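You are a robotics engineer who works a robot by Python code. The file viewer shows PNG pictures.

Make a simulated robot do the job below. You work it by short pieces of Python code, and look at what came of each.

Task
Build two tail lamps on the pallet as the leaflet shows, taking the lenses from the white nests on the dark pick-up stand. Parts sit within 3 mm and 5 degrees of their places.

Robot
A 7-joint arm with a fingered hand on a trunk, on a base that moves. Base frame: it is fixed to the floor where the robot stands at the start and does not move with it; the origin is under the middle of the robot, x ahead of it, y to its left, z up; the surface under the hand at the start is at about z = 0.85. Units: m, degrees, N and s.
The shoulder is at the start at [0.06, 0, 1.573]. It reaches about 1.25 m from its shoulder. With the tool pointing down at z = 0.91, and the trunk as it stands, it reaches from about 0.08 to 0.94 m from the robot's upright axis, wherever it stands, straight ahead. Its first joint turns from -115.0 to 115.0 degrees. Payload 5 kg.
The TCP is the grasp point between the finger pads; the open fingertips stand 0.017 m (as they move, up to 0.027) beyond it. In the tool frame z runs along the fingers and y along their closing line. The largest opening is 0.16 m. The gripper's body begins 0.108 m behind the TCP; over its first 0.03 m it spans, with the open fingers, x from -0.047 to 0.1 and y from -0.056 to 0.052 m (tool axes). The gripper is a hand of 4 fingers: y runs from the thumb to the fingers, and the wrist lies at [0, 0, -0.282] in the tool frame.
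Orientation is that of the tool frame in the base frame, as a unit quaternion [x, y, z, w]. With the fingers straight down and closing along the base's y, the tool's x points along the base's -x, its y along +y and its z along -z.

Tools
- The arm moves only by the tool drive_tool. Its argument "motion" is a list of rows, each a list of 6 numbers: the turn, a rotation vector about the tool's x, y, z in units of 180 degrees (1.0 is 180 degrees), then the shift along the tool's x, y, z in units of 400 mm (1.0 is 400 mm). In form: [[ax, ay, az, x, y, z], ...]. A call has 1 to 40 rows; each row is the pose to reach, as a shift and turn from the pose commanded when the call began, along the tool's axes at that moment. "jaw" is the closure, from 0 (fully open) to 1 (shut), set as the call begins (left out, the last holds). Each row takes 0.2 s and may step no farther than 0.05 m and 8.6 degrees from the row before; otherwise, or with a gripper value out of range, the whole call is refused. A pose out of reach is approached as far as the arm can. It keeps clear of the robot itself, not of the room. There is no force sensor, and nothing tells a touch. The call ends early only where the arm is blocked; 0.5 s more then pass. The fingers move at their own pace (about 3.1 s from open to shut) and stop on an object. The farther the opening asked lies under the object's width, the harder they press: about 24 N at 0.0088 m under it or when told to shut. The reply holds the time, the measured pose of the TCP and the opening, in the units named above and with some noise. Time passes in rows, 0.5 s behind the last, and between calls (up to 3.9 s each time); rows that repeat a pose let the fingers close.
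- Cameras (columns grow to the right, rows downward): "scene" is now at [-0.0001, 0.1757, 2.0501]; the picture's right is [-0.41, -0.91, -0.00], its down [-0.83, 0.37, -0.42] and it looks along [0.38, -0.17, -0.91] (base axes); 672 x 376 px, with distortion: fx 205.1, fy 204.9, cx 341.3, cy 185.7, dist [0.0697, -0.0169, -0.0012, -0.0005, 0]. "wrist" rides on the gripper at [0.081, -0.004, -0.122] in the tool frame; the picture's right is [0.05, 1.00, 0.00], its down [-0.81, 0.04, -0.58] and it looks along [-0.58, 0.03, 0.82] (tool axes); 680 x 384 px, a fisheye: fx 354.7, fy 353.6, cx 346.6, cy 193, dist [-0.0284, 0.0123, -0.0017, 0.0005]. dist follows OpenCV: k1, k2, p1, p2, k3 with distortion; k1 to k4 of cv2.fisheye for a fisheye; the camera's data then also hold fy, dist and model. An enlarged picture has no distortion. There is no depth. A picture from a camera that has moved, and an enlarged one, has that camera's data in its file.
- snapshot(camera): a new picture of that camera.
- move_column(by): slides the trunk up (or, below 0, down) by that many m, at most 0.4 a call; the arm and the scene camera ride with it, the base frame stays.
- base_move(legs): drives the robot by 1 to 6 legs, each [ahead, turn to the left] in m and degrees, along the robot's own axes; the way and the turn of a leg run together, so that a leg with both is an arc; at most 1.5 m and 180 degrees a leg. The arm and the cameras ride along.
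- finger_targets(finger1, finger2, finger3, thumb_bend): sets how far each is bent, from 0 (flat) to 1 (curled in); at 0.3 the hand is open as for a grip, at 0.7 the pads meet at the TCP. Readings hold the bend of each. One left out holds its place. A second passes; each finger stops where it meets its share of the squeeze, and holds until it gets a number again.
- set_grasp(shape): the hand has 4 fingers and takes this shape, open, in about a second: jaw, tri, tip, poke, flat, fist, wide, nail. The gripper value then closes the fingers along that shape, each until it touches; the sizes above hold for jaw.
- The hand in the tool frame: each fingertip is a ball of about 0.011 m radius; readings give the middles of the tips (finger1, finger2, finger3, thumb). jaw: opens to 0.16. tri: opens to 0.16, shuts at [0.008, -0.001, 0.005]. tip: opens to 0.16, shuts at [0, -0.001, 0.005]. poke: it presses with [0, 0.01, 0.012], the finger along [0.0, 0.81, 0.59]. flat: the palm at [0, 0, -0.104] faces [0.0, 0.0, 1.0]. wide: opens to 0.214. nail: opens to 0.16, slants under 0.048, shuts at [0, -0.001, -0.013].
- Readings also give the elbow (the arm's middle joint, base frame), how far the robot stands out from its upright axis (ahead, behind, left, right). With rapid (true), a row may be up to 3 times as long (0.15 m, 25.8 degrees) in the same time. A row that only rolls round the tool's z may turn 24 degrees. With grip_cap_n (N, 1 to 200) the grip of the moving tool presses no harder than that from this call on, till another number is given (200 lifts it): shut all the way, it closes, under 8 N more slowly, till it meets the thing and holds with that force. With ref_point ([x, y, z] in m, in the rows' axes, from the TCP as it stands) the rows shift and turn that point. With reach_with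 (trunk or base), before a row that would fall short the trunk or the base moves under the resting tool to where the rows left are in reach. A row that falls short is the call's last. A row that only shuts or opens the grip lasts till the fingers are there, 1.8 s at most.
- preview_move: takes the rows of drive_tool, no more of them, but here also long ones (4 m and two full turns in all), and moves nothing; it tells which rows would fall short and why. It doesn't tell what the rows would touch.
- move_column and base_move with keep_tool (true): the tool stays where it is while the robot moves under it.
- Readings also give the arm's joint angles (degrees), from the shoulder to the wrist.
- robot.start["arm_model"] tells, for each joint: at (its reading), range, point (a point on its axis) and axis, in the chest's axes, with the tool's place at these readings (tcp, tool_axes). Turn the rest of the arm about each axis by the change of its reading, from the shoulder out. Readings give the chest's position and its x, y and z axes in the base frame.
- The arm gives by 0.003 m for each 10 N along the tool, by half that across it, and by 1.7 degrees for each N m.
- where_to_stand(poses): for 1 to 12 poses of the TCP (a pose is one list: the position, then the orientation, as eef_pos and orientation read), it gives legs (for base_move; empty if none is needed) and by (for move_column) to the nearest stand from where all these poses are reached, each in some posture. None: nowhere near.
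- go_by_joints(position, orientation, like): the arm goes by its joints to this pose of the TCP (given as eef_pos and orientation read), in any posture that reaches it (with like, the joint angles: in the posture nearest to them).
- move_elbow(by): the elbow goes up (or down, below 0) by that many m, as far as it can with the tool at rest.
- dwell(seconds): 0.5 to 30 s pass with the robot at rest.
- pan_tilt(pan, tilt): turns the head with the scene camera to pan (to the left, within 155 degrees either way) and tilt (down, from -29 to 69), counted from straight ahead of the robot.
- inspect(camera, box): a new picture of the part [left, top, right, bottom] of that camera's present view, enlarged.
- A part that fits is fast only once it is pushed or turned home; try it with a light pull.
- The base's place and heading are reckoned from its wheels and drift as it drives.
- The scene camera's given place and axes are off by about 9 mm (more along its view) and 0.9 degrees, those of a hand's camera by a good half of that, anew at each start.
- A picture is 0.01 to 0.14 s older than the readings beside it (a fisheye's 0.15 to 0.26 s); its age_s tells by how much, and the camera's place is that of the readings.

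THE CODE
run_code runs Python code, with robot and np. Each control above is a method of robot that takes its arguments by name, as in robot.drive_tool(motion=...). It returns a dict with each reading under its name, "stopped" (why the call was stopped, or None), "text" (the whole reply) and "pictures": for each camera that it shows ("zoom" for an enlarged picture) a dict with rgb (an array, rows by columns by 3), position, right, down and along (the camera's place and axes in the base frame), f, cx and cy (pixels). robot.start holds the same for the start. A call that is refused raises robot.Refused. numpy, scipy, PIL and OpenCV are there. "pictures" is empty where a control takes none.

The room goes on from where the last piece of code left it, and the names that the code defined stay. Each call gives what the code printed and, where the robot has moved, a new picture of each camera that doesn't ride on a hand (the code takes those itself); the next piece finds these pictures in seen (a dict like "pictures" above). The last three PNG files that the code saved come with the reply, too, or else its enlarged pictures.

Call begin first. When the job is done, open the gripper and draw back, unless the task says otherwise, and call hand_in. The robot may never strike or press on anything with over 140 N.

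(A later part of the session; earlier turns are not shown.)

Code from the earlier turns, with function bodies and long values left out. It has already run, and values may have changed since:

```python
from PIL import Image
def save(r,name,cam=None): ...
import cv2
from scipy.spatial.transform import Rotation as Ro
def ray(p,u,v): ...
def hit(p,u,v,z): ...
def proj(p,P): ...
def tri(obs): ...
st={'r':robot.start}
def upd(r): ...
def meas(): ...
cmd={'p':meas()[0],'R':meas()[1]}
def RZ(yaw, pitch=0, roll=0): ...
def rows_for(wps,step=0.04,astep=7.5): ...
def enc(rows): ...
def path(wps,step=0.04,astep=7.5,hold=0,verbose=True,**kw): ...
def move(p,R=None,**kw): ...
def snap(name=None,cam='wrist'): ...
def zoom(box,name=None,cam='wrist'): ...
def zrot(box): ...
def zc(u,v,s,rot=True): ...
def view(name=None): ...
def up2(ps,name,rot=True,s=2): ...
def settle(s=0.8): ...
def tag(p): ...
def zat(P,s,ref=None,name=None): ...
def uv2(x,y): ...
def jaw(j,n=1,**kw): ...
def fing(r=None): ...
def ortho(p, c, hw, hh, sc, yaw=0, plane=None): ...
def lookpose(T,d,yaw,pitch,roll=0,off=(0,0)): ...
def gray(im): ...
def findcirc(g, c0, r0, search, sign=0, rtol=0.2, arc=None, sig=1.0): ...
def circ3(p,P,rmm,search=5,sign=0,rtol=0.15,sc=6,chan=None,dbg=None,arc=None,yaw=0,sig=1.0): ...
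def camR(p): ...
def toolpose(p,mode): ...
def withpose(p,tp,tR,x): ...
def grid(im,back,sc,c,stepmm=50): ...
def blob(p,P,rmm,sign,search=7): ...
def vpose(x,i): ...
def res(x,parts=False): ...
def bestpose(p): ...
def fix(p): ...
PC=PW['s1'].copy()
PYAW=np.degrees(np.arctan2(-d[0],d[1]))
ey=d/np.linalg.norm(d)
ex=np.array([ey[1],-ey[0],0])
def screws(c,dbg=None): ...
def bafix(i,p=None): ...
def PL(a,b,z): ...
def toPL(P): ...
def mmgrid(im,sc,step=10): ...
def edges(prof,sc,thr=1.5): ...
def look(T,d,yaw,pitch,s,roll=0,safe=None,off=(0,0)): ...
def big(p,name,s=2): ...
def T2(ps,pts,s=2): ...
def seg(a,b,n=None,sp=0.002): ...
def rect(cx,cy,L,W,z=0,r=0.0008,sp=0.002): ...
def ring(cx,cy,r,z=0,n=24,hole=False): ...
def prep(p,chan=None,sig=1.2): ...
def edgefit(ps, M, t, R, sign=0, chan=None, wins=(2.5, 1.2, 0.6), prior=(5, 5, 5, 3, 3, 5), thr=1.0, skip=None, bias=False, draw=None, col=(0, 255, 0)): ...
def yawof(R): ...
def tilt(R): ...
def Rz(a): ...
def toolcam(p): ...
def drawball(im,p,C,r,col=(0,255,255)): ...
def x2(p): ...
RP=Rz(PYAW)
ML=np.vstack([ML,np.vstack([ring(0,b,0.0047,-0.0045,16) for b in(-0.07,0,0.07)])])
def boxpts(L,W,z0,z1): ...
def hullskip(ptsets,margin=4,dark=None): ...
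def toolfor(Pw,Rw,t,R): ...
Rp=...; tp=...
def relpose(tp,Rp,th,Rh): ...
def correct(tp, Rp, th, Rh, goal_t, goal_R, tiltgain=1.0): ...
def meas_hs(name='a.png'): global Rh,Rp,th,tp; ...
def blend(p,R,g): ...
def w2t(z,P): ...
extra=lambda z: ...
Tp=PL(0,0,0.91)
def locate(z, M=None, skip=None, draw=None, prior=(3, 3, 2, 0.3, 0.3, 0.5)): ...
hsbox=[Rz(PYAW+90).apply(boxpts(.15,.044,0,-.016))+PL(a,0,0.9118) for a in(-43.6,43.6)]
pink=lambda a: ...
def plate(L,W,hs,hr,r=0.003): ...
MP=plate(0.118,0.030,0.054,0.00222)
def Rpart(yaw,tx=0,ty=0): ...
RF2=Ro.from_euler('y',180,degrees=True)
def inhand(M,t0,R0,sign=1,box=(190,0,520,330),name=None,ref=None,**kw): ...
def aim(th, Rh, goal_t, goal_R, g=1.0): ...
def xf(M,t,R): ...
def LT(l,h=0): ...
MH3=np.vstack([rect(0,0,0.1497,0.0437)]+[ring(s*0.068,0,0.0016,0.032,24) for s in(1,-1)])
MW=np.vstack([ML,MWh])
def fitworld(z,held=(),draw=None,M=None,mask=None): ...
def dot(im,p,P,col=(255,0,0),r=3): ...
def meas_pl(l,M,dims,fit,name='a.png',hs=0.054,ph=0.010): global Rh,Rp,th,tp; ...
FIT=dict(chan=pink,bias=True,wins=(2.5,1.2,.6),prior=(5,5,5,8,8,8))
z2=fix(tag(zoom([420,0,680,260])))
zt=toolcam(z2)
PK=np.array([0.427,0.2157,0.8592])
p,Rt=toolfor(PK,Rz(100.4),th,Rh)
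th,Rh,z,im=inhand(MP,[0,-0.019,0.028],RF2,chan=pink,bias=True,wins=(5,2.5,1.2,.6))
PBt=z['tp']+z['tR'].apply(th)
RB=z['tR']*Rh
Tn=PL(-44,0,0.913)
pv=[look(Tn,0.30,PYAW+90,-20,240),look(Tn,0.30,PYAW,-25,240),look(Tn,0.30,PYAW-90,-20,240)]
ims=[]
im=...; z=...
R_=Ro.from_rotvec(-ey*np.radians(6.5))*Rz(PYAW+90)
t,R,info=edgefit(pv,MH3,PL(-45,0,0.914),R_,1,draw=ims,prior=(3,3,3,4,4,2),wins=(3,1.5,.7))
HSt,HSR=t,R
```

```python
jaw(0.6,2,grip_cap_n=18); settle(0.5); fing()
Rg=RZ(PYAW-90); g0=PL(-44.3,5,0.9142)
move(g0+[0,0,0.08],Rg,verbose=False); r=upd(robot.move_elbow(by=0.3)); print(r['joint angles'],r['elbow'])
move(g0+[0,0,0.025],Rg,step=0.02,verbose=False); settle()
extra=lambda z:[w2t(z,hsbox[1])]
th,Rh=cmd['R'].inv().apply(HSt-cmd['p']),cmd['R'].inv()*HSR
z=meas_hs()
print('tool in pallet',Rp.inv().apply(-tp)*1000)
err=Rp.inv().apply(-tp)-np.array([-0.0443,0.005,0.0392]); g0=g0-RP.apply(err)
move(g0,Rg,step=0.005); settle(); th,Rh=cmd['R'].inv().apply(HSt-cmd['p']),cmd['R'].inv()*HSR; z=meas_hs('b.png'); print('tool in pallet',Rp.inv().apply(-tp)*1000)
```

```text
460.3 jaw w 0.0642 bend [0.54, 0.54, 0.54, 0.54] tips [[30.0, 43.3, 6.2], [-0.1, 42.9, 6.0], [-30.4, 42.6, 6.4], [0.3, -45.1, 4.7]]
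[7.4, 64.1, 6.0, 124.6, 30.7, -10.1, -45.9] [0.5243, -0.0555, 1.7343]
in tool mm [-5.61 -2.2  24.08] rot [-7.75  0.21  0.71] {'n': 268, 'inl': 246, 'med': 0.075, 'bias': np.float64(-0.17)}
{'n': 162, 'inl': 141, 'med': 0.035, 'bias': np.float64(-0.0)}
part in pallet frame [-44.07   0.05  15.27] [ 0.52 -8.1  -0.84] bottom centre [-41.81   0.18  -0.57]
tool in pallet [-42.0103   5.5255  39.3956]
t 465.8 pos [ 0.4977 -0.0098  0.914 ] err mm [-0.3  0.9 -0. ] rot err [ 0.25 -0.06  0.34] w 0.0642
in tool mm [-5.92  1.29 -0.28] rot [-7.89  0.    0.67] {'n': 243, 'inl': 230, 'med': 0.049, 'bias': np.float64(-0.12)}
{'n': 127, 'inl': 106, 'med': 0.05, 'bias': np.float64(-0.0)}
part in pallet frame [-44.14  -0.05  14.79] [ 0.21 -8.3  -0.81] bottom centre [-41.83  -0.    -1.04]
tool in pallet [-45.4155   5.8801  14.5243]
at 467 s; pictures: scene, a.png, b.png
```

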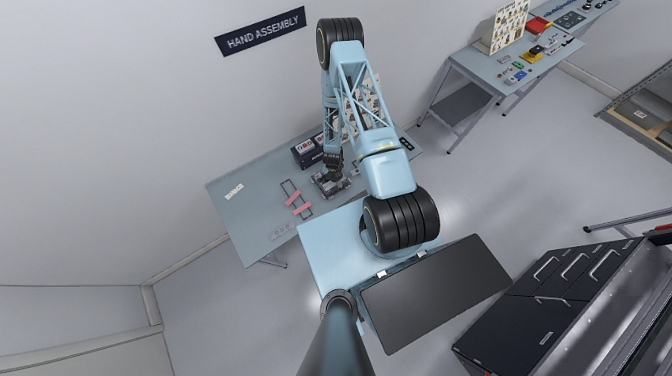

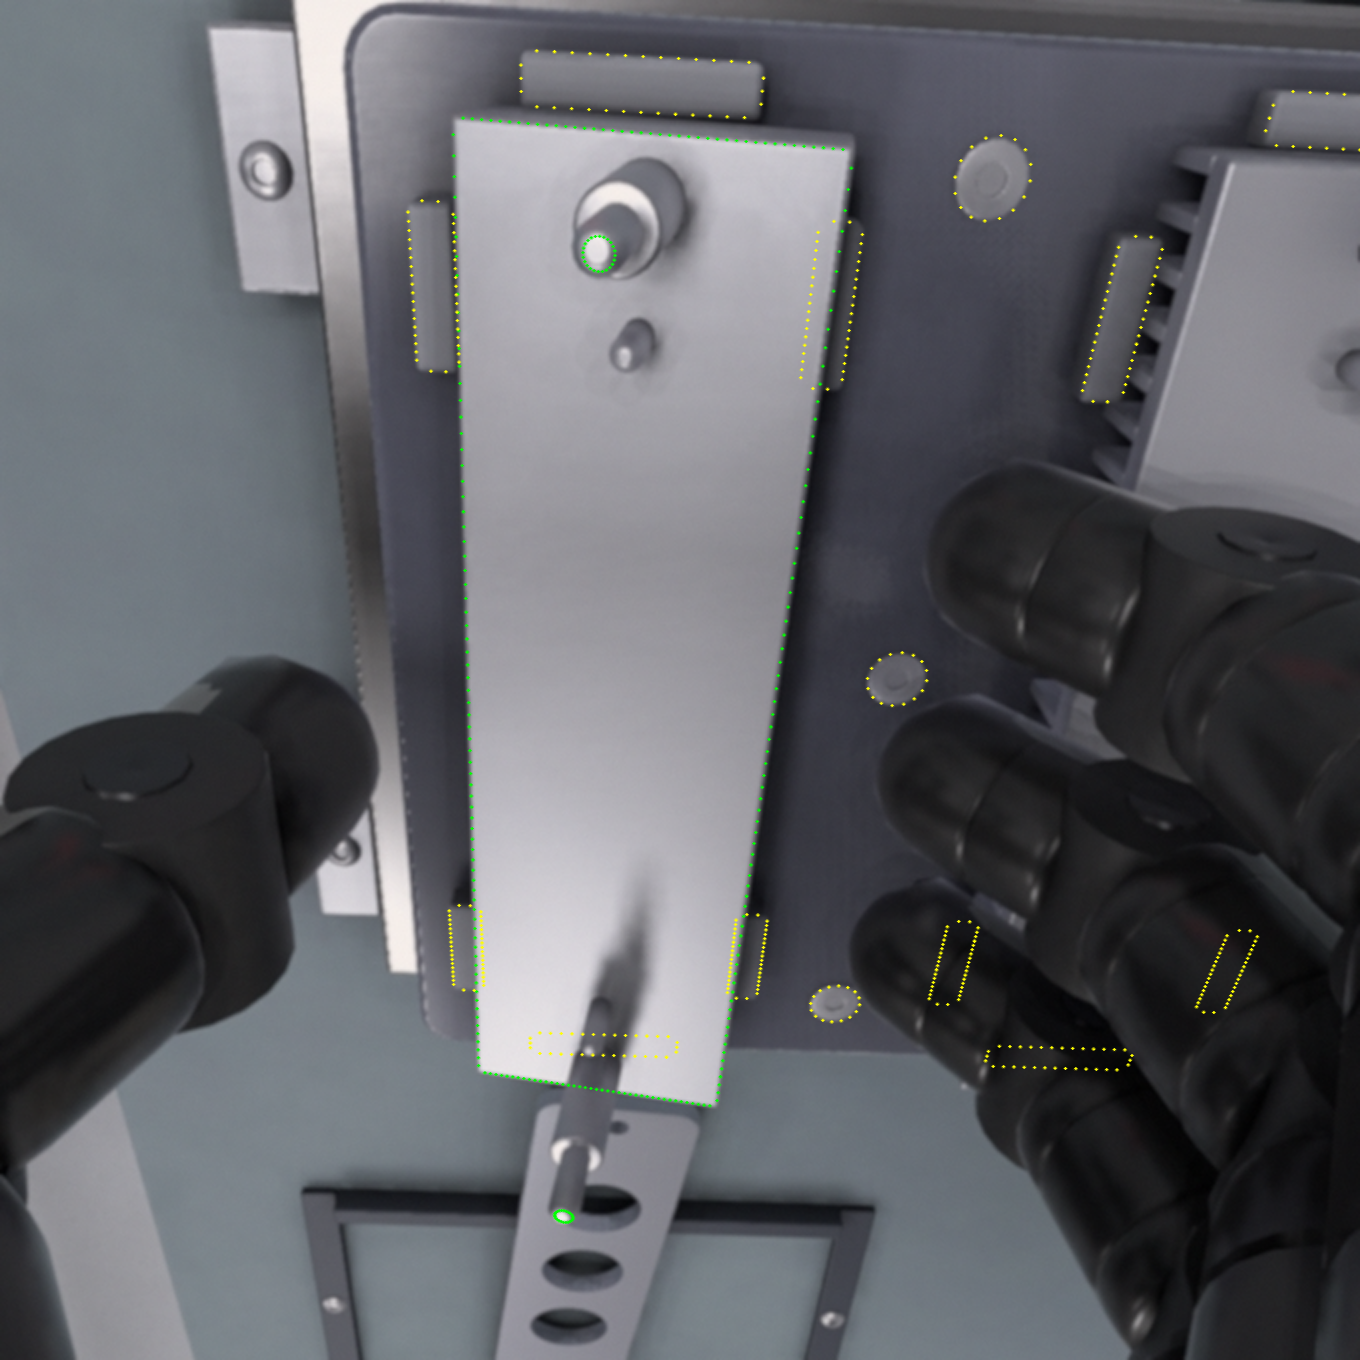

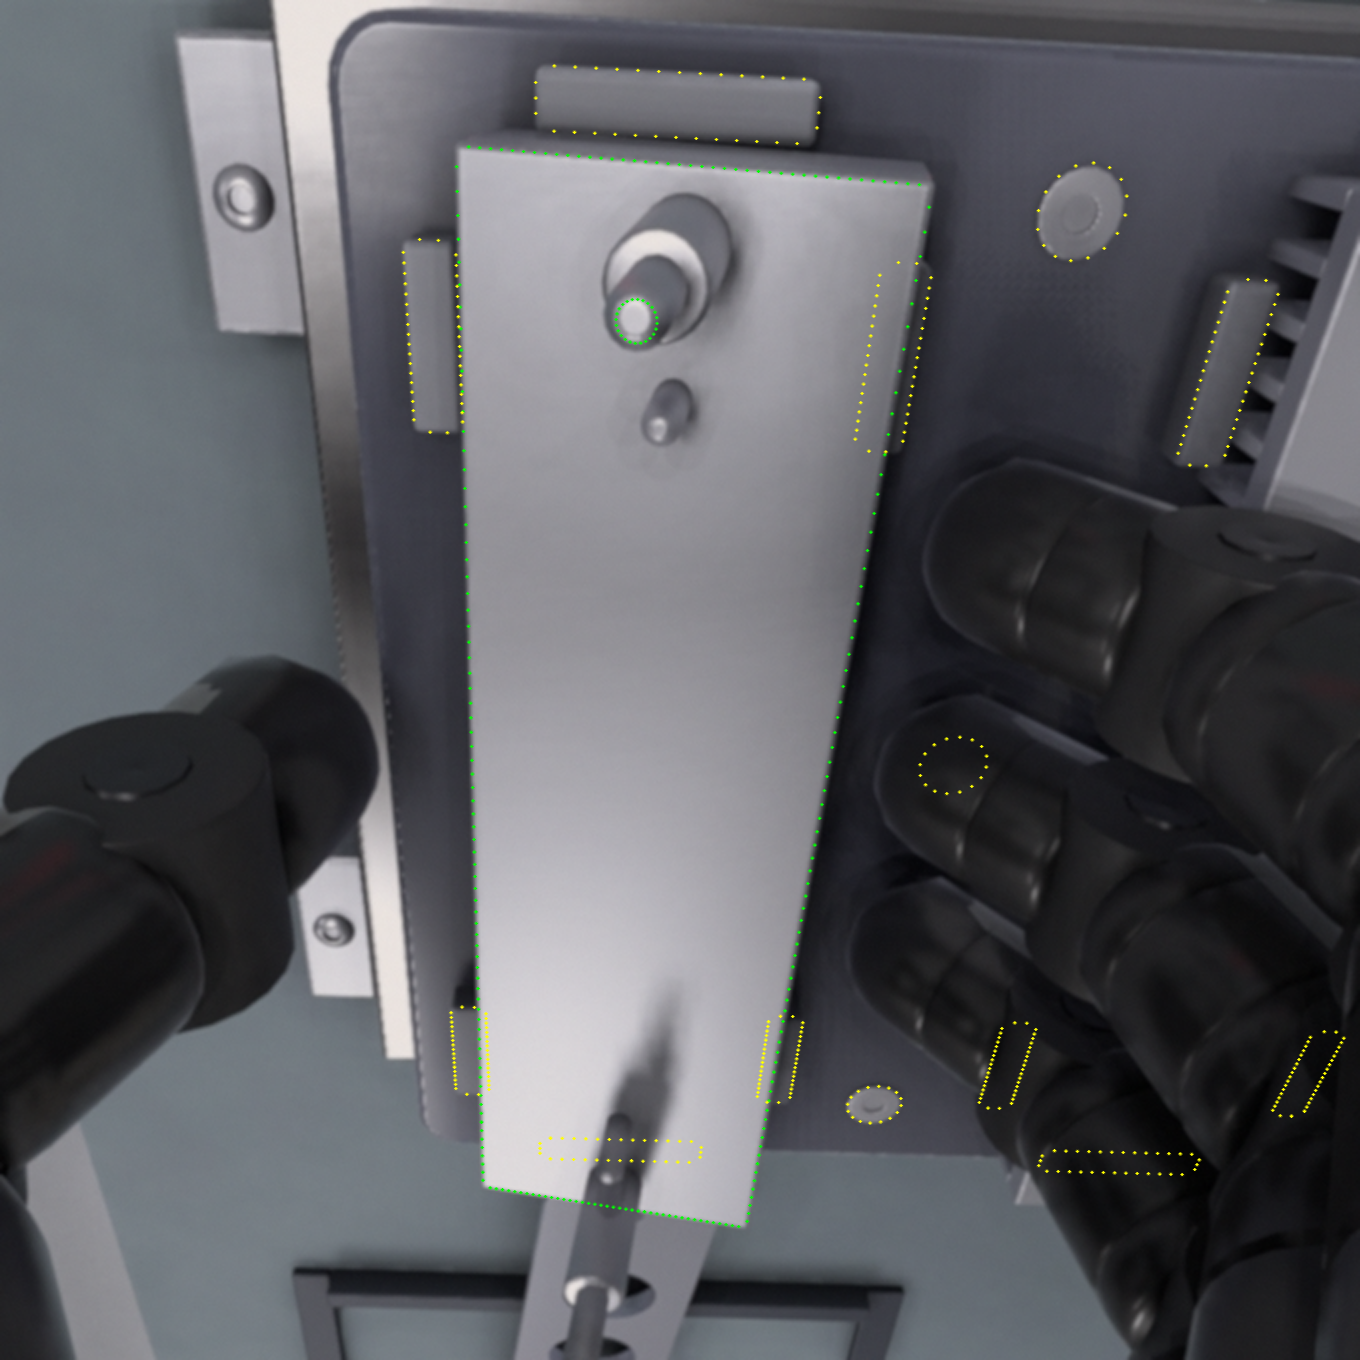

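```python
jaw(1-42/160,3,grip_cap_n=7); settle(1.0); fing(); z=meas_hs()
jaw(0.62,2); settle(0.8); fing()
th,Rh=Rp.apply([-0.044,0,0.0116])+tp,Rp*Rz(90); z=meas_hs('b.png')
```

```text
469.7 jaw w 0.0425 bend [0.59, 0.59, 0.59, 0.59] tips [[30.7, 31.6, 6.9], [0.2, 32.8, 6.3], [-29.0, 33.8, 6.9], [-0.2, -33.7, 3.9]]
in tool mm [-5.82  0.62  2.87] rot [ 0.12 -0.01 -0.22] {'n': 245, 'inl': 220, 'med': 0.063, 'bias': np.float64(-0.03)}
{'n': 133, 'inl': 113, 'med': 0.046, 'bias': np.float64(-0.0)}
part in pallet frame [-44.48   0.04  11.72] [ 0.2  -0.2   0.08] bottom centre [-44.42   0.1   -4.28]
472.0 jaw w 0.06 bend [0.55, 0.55, 0.55, 0.55] tips [[30.4, 41.0, 7.4], [-0.1, 41.7, 6.6], [-29.4, 41.4, 6.2], [-0.5, -42.7, 3.6]]
in tool mm [-5.81  0.91  2.77] rot [ 0.08  0.07 -0.21] {'n': 248, 'inl': 217, 'med': 0.059, 'bias': np.float64(-0.02)}
{'n': 147, 'inl': 126, 'med': 0.043, 'bias': np.float64(-0.0)}
part in pallet frame [-44.36   0.04  11.97] [0.31 0.08 0.06] bottom centre [-44.38   0.13  -4.03]
at 472 s; pictures: scene, a.png, b.png
```

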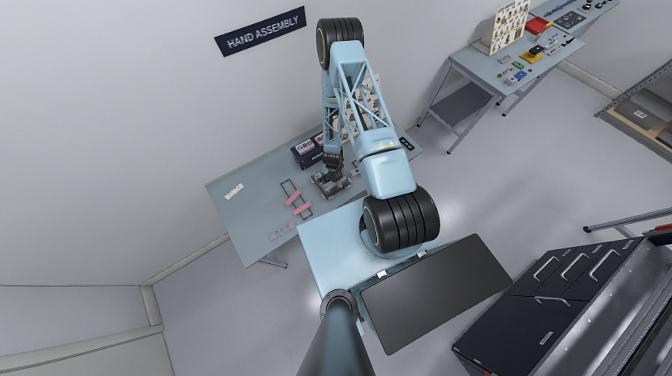

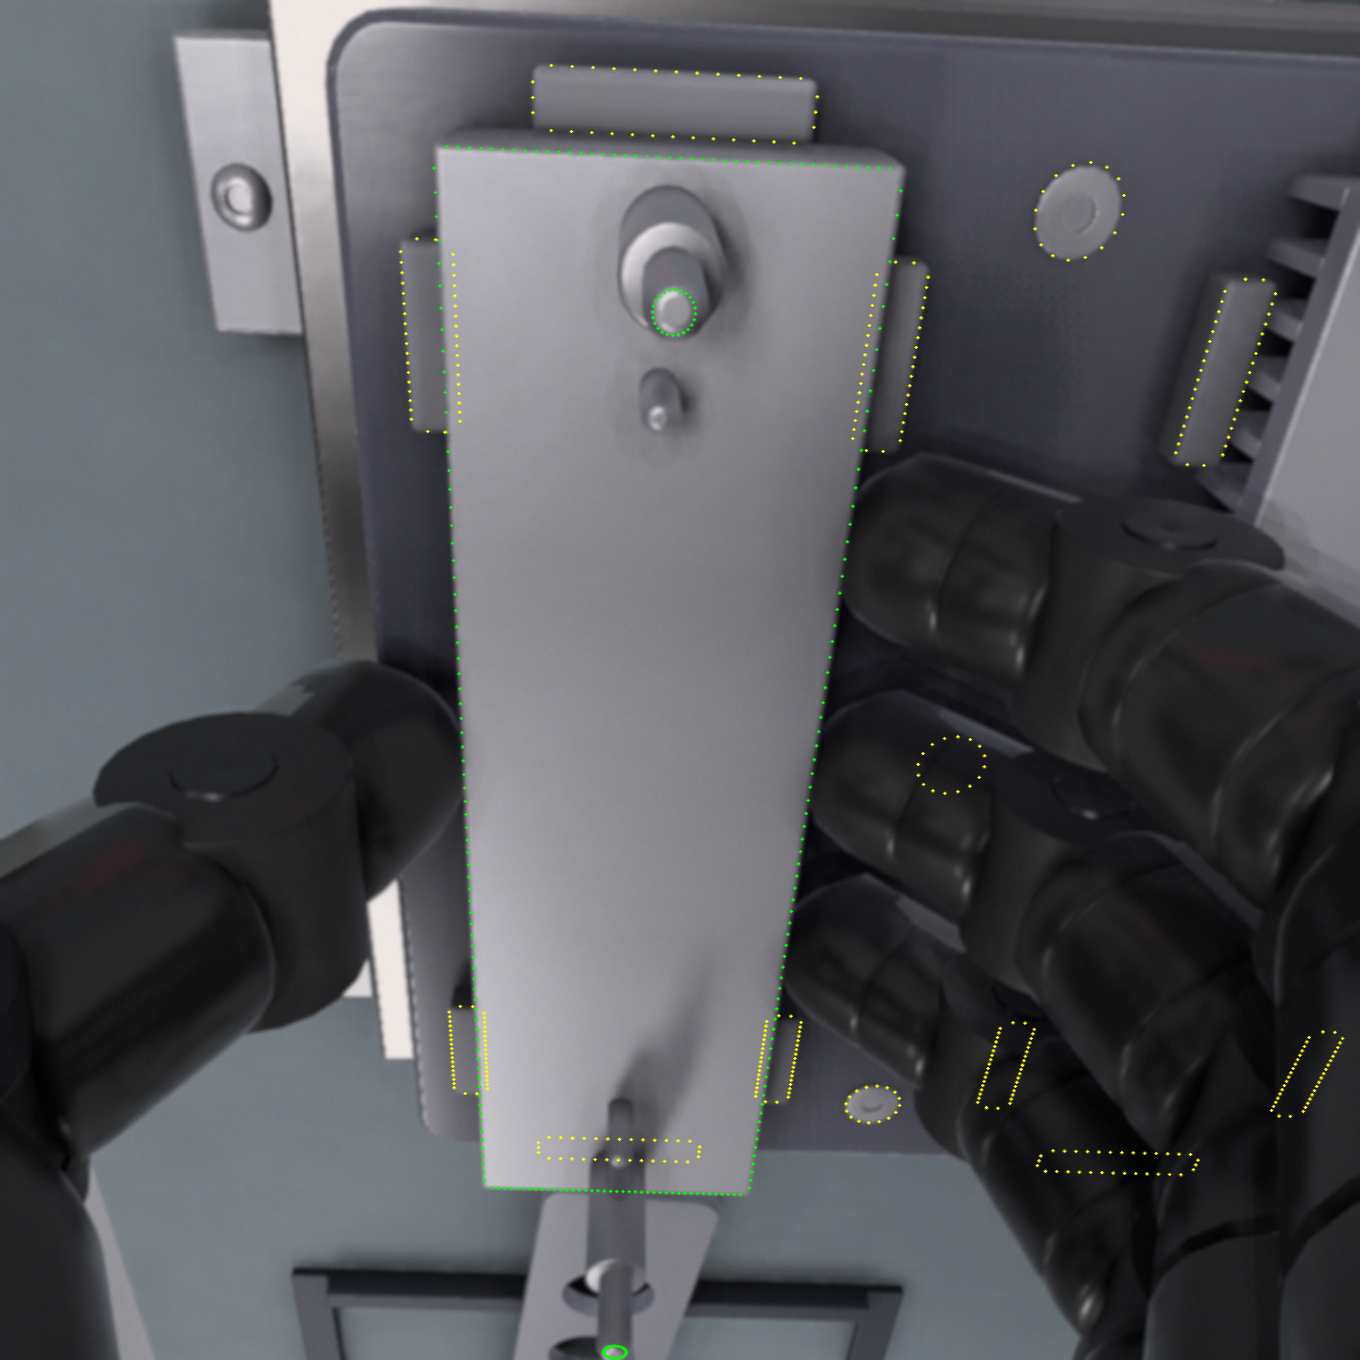

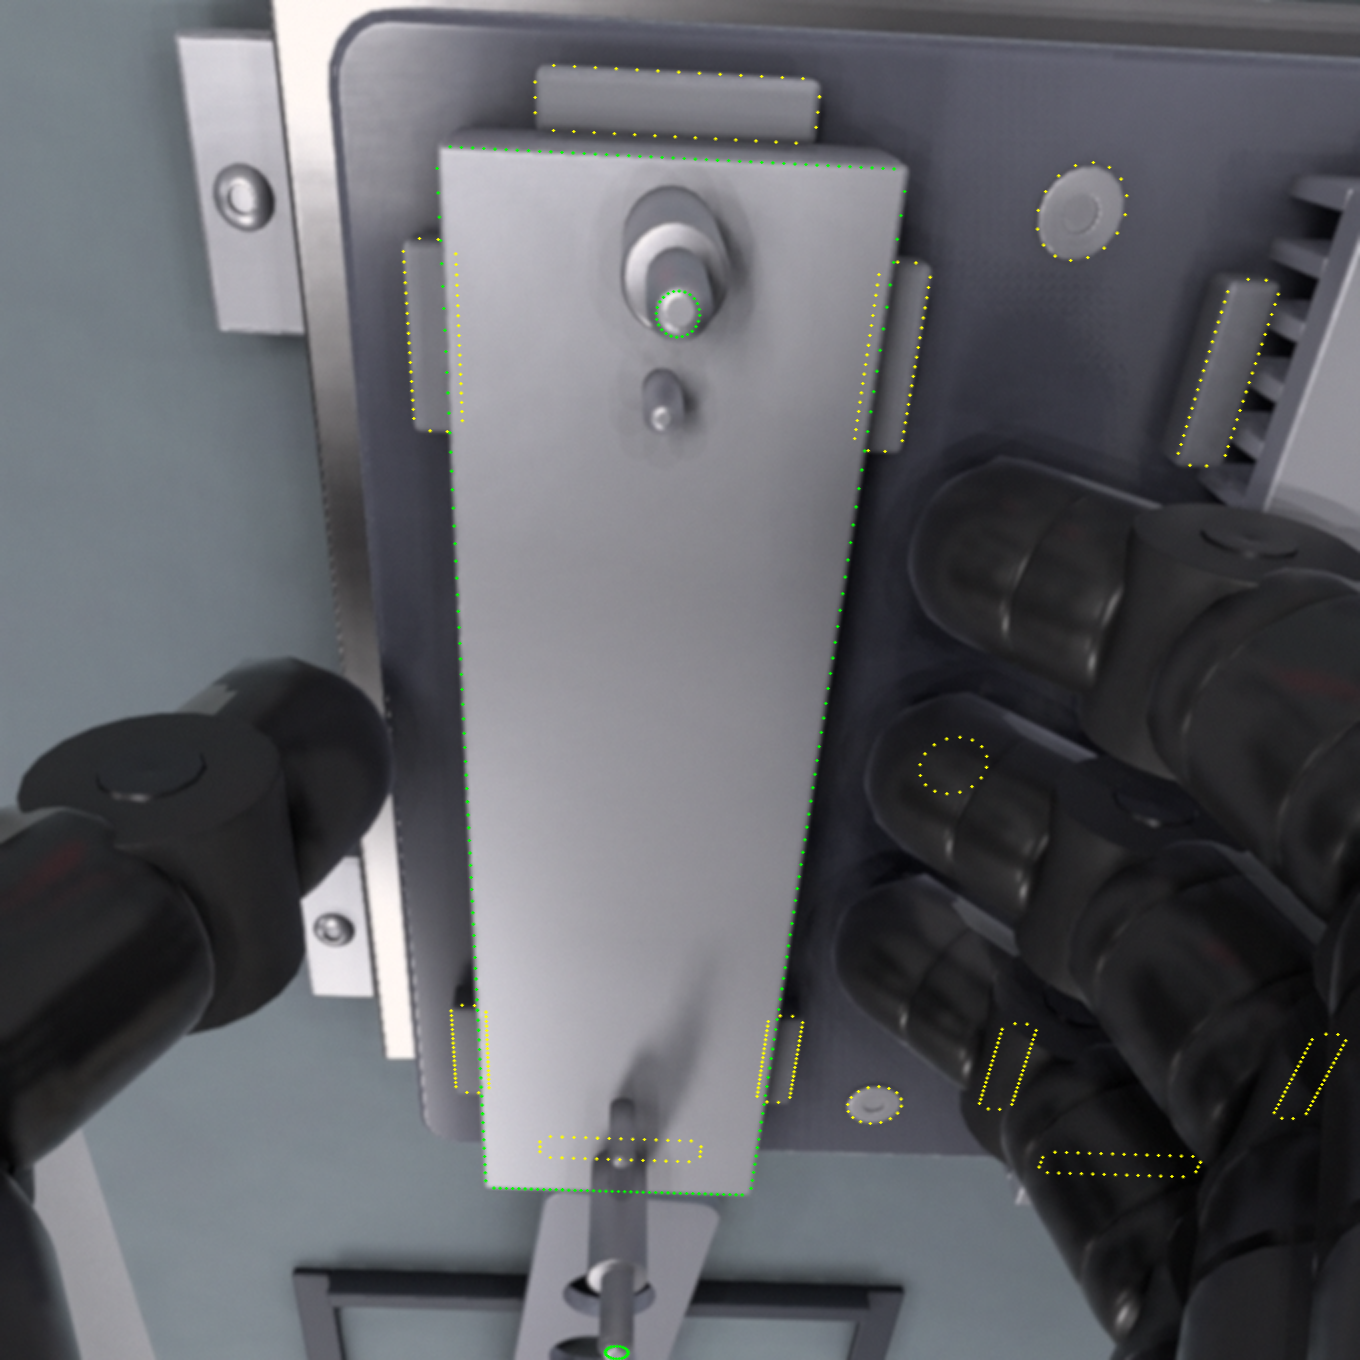

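```python
move(cmd['p']+[0,0,0.02],step=0.008,verbose=False); move(cmd['p']+[0,0,0.07],verbose=False)
def handpts():
    tips=np.array(st['r']['fingertips']); P=[]
    for i,t in enumerate(tips):
        s=-1 if i==3 else 1; base=np.array([t[0],s*0.045,-0.105]); kn=np.array([t[0],s*max(abs(t[1])*0.75+0.02,0.062) if abs(t[1])<0.1 else s*0.095,-0.05]); dip=t+(kn-t)*0.5+[0,s*0.006,0.008]
        P+=[np.r_[t,0.015],np.r_[dip,0.014],np.r_[kn,0.016],np.r_[base,0.02]]
    P+=[[0.085,0,-0.125,0.022],[0,0,-0.16,0.06],[0,0,-0.28,0.06]]
    return np.array(P)
def clear(p,R,held=0):
    Hp=handpts()
    if held: Hp=np.vstack([Hp,[[s*held,0,0,0.02] for s in(1,-1)]])
    W=R.apply(Hp[:,:3])+p; q=RP.inv().apply(W-[PC[0],PC[1],0]); out={}
    def bd(lo,hi): return float((np.linalg.norm(np.maximum(np.maximum(np.array(lo)-q,q-np.array(hi)),0),axis=1)-Hp[:,3]).min())
    out['pallet']=bd([-.08,-.085,0],[.08,.085,0.951]); out['stand']=min(bd([.168,-.175,0],[.282,.115,0.966]),bd([.19,-.16,0],[.26,.10,1.0]))
    out['table']=float((W[:,2]-Hp[:,3]).min()-0.8505)
    m=q[:,1]<-0.17; out['leaflet']=float(((0.198+(q[:,2]-0.85)*0.55-q[:,0])*0.87-Hp[:,3])[m&(q[:,2]<1.18)].min()) if (m&(q[:,2]<1.18)).any() else 1
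    return out
def safe(wps,held=0,ignore=(),margin=0.004,**kw):
    rows=rows_for(wps,0.01,2); worst={}
    for p,R in rows:
        for k,v in clear(p,R,held).items(): worst[k]=min(worst.get(k,9),v)
    bad={k:round(v,4) for k,v in worst.items() if v<margin and k not in ignore}
    if bad: raise RuntimeError('too close: %s'%bad)
    kw.setdefault('verbose',False); return path(wps,**kw)
def look(T,d,yaw,pitch,s,roll=0,off=(0,0)):
    p,R=lookpose(T,d,yaw,pitch,roll,off); safe([(p,R)]); settle(0.8)
    w=view(); z=zat(T,s,w); return fix(z)
def elbow_up():
    r=upd(robot.move_elbow(by=0.4)); return r['joint angles']
jaw(0.0,2,grip_cap_n=18); settle(.5)
pv=[look(Tp,0.29,PYAW-90,-25,280),look(Tp,0.29,PYAW,-30,280),look(Tp,0.29,PYAW+90,-20,280)]
hsbox=[Rz(PYAW+90).apply(boxpts(.15,.044,0,-.016))+PL(a,0,0.9118) for a in(-44.4,43.6)]
pv=[locate(z,skip=hullskip(hsbox,2)) for z in pv]
for l,a in(('near',-44.4),('far',43.6)):
    t,R,info=edgefit(pv,MH3,PL(a,0,0.9118),Rz(PYAW+90),1,prior=(2,2,1,.3,.3,1)); print(l,toPL(t),yawof(R)-90-PYAW,tilt(R),info)
Image.fromarray(pv[1]['rgb']).save('a.png')
```

```text
near [-44.235    0.0793   0.9112] 0.047168693937083006 [-0.0121 -1.1018] {'n': 785, 'inl': 589, 'med': 0.103, 'bias': np.float64(-0.0)}
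far [43.5782 -0.2872  0.9117] -0.04918897120056265 [-0.0635 -0.5031] {'n': 812, 'inl': 583, 'med': 0.119, 'bias': np.float64(0.0)}
at 487 s; pictures: scene, a.png
```

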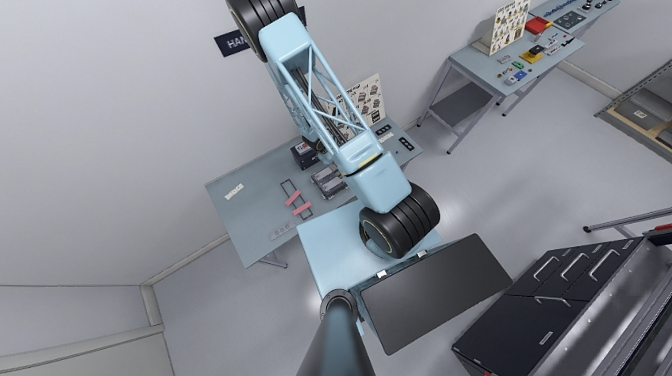

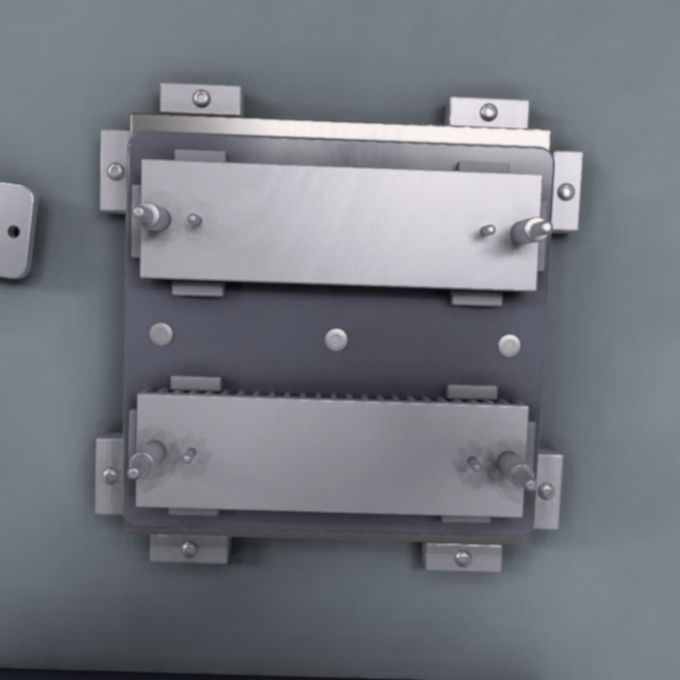

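```python
LA={'near':(-44.3,0.05),'far':(43.6,-0.35)}; RL=Rz(90.03)
MWh=np.vstack([xf(MH3,LT(l),RL) for l in LA]); MW=np.vstack([ML,MWh])
Rg=RZ(yawof(RB)); 
safe([(cmd['p']+[0,0,0.0],None),([0.46,0.2,1.02],Rg)]); r=upd(robot.set_grasp(shape='nail')); jaw(1-38/160,2); print(elbow_up())
safe([(PBt+[0,0,0.022],Rg)],step=0.03); settle()
th,Rh,z,im=inhand(MP,cmd['R'].inv().apply(PBt-cmd['p']),RF2,chan=pink,bias=True,wins=(5,2.5,1.2,.6))
gt=np.array([0,-0.0008,-0.0088])
p,Rt=aim(th,Rh,gt,RF2); Rt=RZ(yawof(Rt*RF2)); move(p+[0,0,0.012],Rt,step=0.02,verbose=False); move(p,Rt,step=0.004); settle()
th,Rh,z,im=inhand(MP,gt,RF2,name='a.png',**FIT); fing()
```

```text
[-19.3, 60.7, 7.2, 126.1, -137.5, 9.0, -29.4]
in tool mm [-0.89 -0.5  22.79] rot [-0.04 -0.04  0.07] {'n': 214, 'inl': 214, 'med': 0.026, 'bias': np.float64(0.07)}
t 498.3 pos [0.4453 0.2212 0.849 ] err mm [ 0.1  0.5 -0.4] rot err [0.07 0.09 0.19] w 0.039
in tool mm [ 0.34  0.25 -9.21] rot [-0.01 -0.08  0.07] {'n': 214, 'inl': 214, 'med': 0.027, 'bias': np.float64(0.04)}
499.1 nail w 0.039 bend [0.01, 0.65, 0.01, 0.5] tips [[29.4, 124.5, -15.0], [0.1, 29.5, -11.9], [-29.9, 124.8, -14.6], [0.0, -32.4, -14.3]]
at 499 s; pictures: scene, a.png
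```

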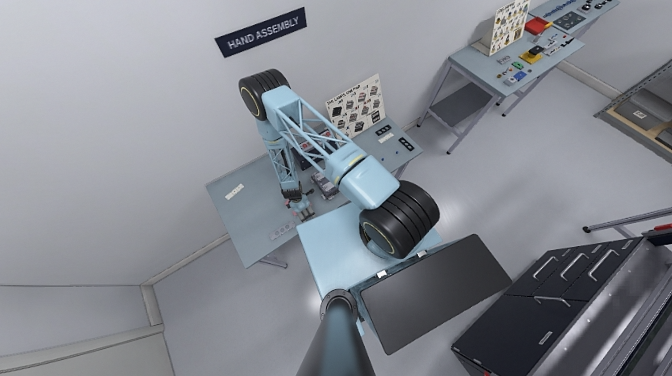

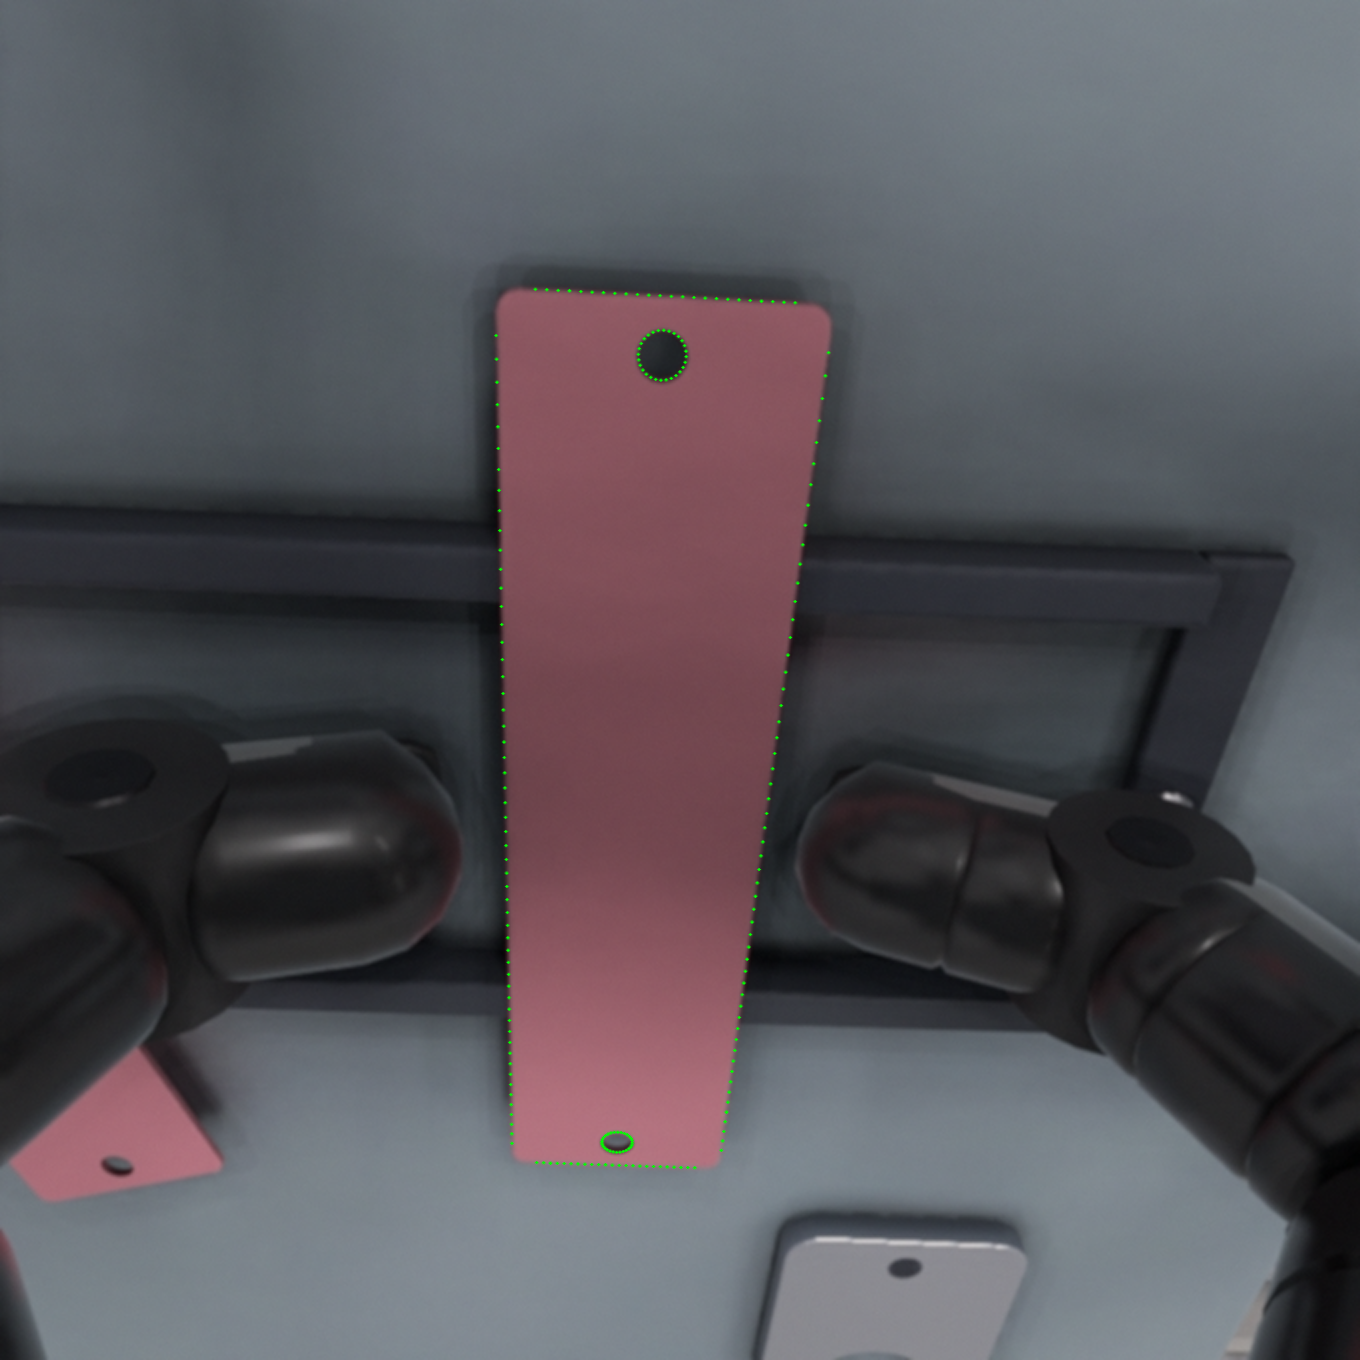

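```python
r=jaw(1-15/160,3,grip_cap_n=2.0); settle(1.0); fing(); th,Rh,z,im=inhand(MP,th,Rh,**FIT)
move(cmd['p']+[0,0,0.004],step=0.002,verbose=False); settle(0.6); fing(); th,Rh,z,im=inhand(MP,th,Rh,**FIT)
b=cmd['p'].copy()
for k in range(2):
    path([(b+[0,0,0.006],None),(b,None),(b+[0.006,0,0.003],None),(b+[-0.006,0,0.003],None),(b+[0,0,0.003],None),(b,None)],step=0.012,verbose=False); settle(4); fing(); th,Rh,z,im=inhand(MP,th,Rh,name='a.png',**FIT)
```

```text
501.4 nail w 0.0266 bend [0.09, 0.69, 0.09, 0.54] tips [[30.5, 117.5, -7.4], [-0.5, 22.5, -12.3], [-29.7, 117.5, -9.3], [-0.4, -25.3, -13.9]]
in tool mm [ 0.33 -0.71 -8.7 ] rot [ 0.23 -0.08  0.08] {'n': 205, 'inl': 200, 'med': 0.029, 'bias': np.float64(0.04)}
502.9 nail w 0.0254 bend [0.1, 0.7, 0.1, 0.54] tips [[29.4, 116.8, -7.9], [-0.4, 21.6, -11.2], [-30.3, 115.0, -6.4], [0.3, -25.0, -13.4]]
in tool mm [ 0.41 -1.77 -6.73] rot [-7.48 -0.11 -0.07] {'n': 204, 'inl': 199, 'med': 0.029, 'bias': np.float64(0.05)}
508.4 nail w 0.0221 bend [0.1, 0.7, 0.1, 0.55] tips [[29.4, 116.8, -7.9], [0.0, 21.3, -10.9], [-30.3, 115.0, -6.4], [0.7, -23.0, -15.6]]
in tool mm [ 0.35 -2.11 -5.41] rot [-6.09 -0.08 -0.2 ] {'n': 195, 'inl': 192, 'med': 0.028, 'bias': np.float64(0.05)}
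513.9 nail w 0.019 bend [0.1, 0.72, 0.1, 0.56] tips [[29.4, 116.8, -7.9], [0.0, 18.2, -13.8], [-30.3, 115.0, -6.4], [1.1, -21.1, -14.2]]
in tool mm [-0.52 -0.51 -3.18] rot [ 0.15 -0.09  2.79] {'n': 191, 'inl': 188, 'med': 0.03, 'bias': np.float64(0.05)}
at 514 s; pictures: scene, a.png
```

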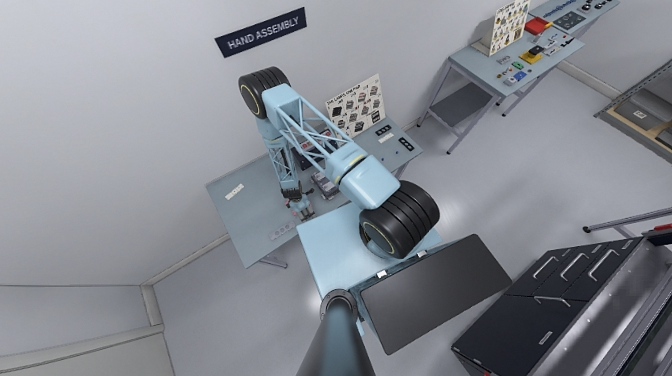

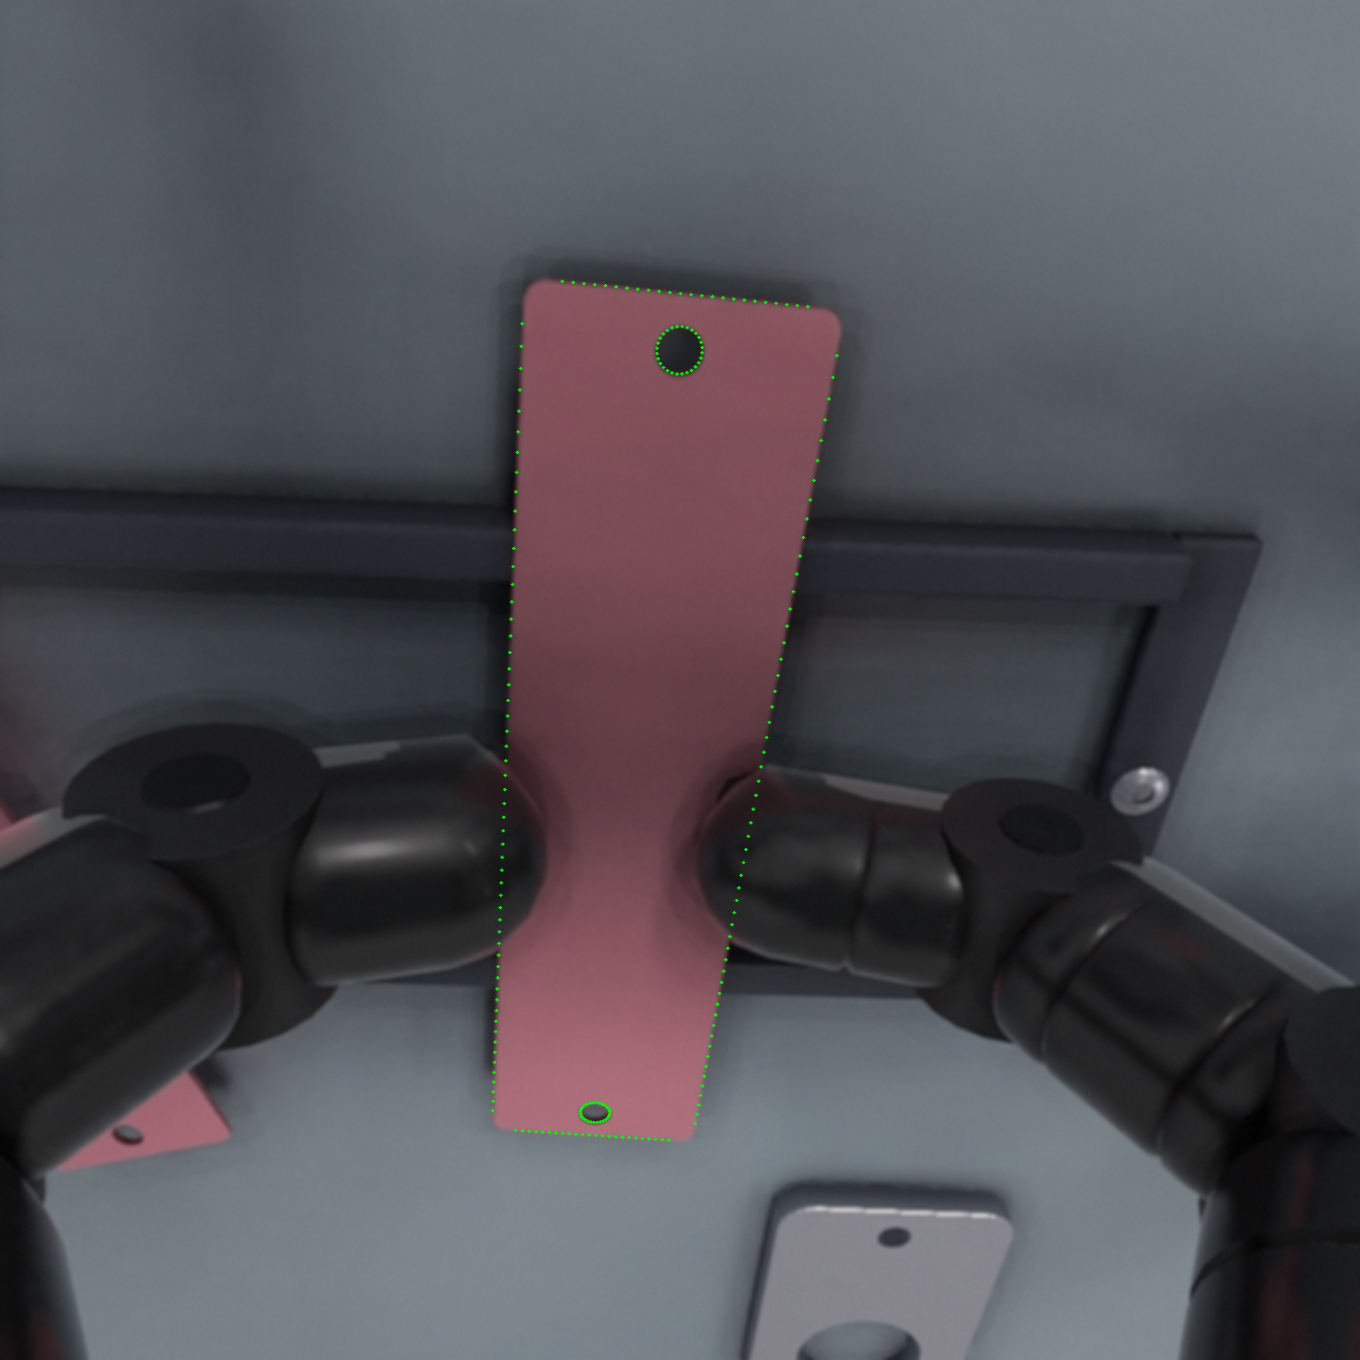

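```python
def servo_part(M,gt,fit,tol=(0.001,0.0008,0.0003),n=4,up=0.0025,level=True):
    global th,Rh
    for i in range(n):
        p,Rt=aim(th,Rh,gt,RF2)
        if level: Rt=RZ(yawof(Rt*RF2))
        if i: p=cmd['p']+(p-cmd['p'])*0.8
        path([(p+[0,0,up],Rt),(p,Rt)],step=0.005,verbose=False); settle(0.6)
        th,Rh,z,im=inhand(M,gt,RF2,**fit)
        if np.all(np.abs(th-gt)<tol): break
    return z,im
jaw(1-38/160,2,grip_cap_n=5); settle(0.5); th,Rh,z,im=inhand(MP,th,Rh,chan=pink,bias=True,wins=(6,3,1.2,.6))
z,im=servo_part(MP,np.array([0,-0.0008,-0.0036]),FIT)
r=jaw(1-10/160,3,grip_cap_n=1.5); settle(2.0); fing(); th,Rh,z,im=inhand(MP,th,Rh,name='a.png',**FIT)
big(zoom([300,160,410,250]),'b.png')
```

```text
in tool mm [-0.38  5.72 -4.58] rot [ 0.06 -0.09  2.98] {'n': 213, 'inl': 210, 'med': 0.026, 'bias': np.float64(0.05)}
in tool mm [ 0.73 -0.2  -2.7 ] rot [ 0.03 -0.13  0.01] {'n': 214, 'inl': 214, 'med': 0.027, 'bias': np.float64(0.05)}
in tool mm [-0.22 -0.87 -4.56] rot [ 0.04 -0.14  0.02] {'n': 214, 'inl': 214, 'med': 0.025, 'bias': np.float64(0.05)}
in tool mm [ 0.06 -0.59 -4.21] rot [-0.01 -0.12  0.01] {'n': 214, 'inl': 214, 'med': 0.029, 'bias': np.float64(0.04)}
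in tool mm [ 0.8  -1.26 -2.81] rot [ 0.02 -0.12  0.02] {'n': 214, 'inl': 214, 'med': 0.025, 'bias': np.float64(0.05)}
525.4 nail w 0.0184 bend [0.07, 0.72, 0.07, 0.54] tips [[29.6, 118.4, -9.0], [-0.7, 17.0, -12.1], [-30.4, 117.3, -8.6], [0.0, -24.8, -14.0]]
in tool mm [ 0.8  -3.64 -2.95] rot [ 0.01 -0.14 -0.32] {'n': 194, 'inl': 191, 'med': 0.029, 'bias': np.float64(0.04)}
at 525 s; pictures: scene, a.png, b.png
```

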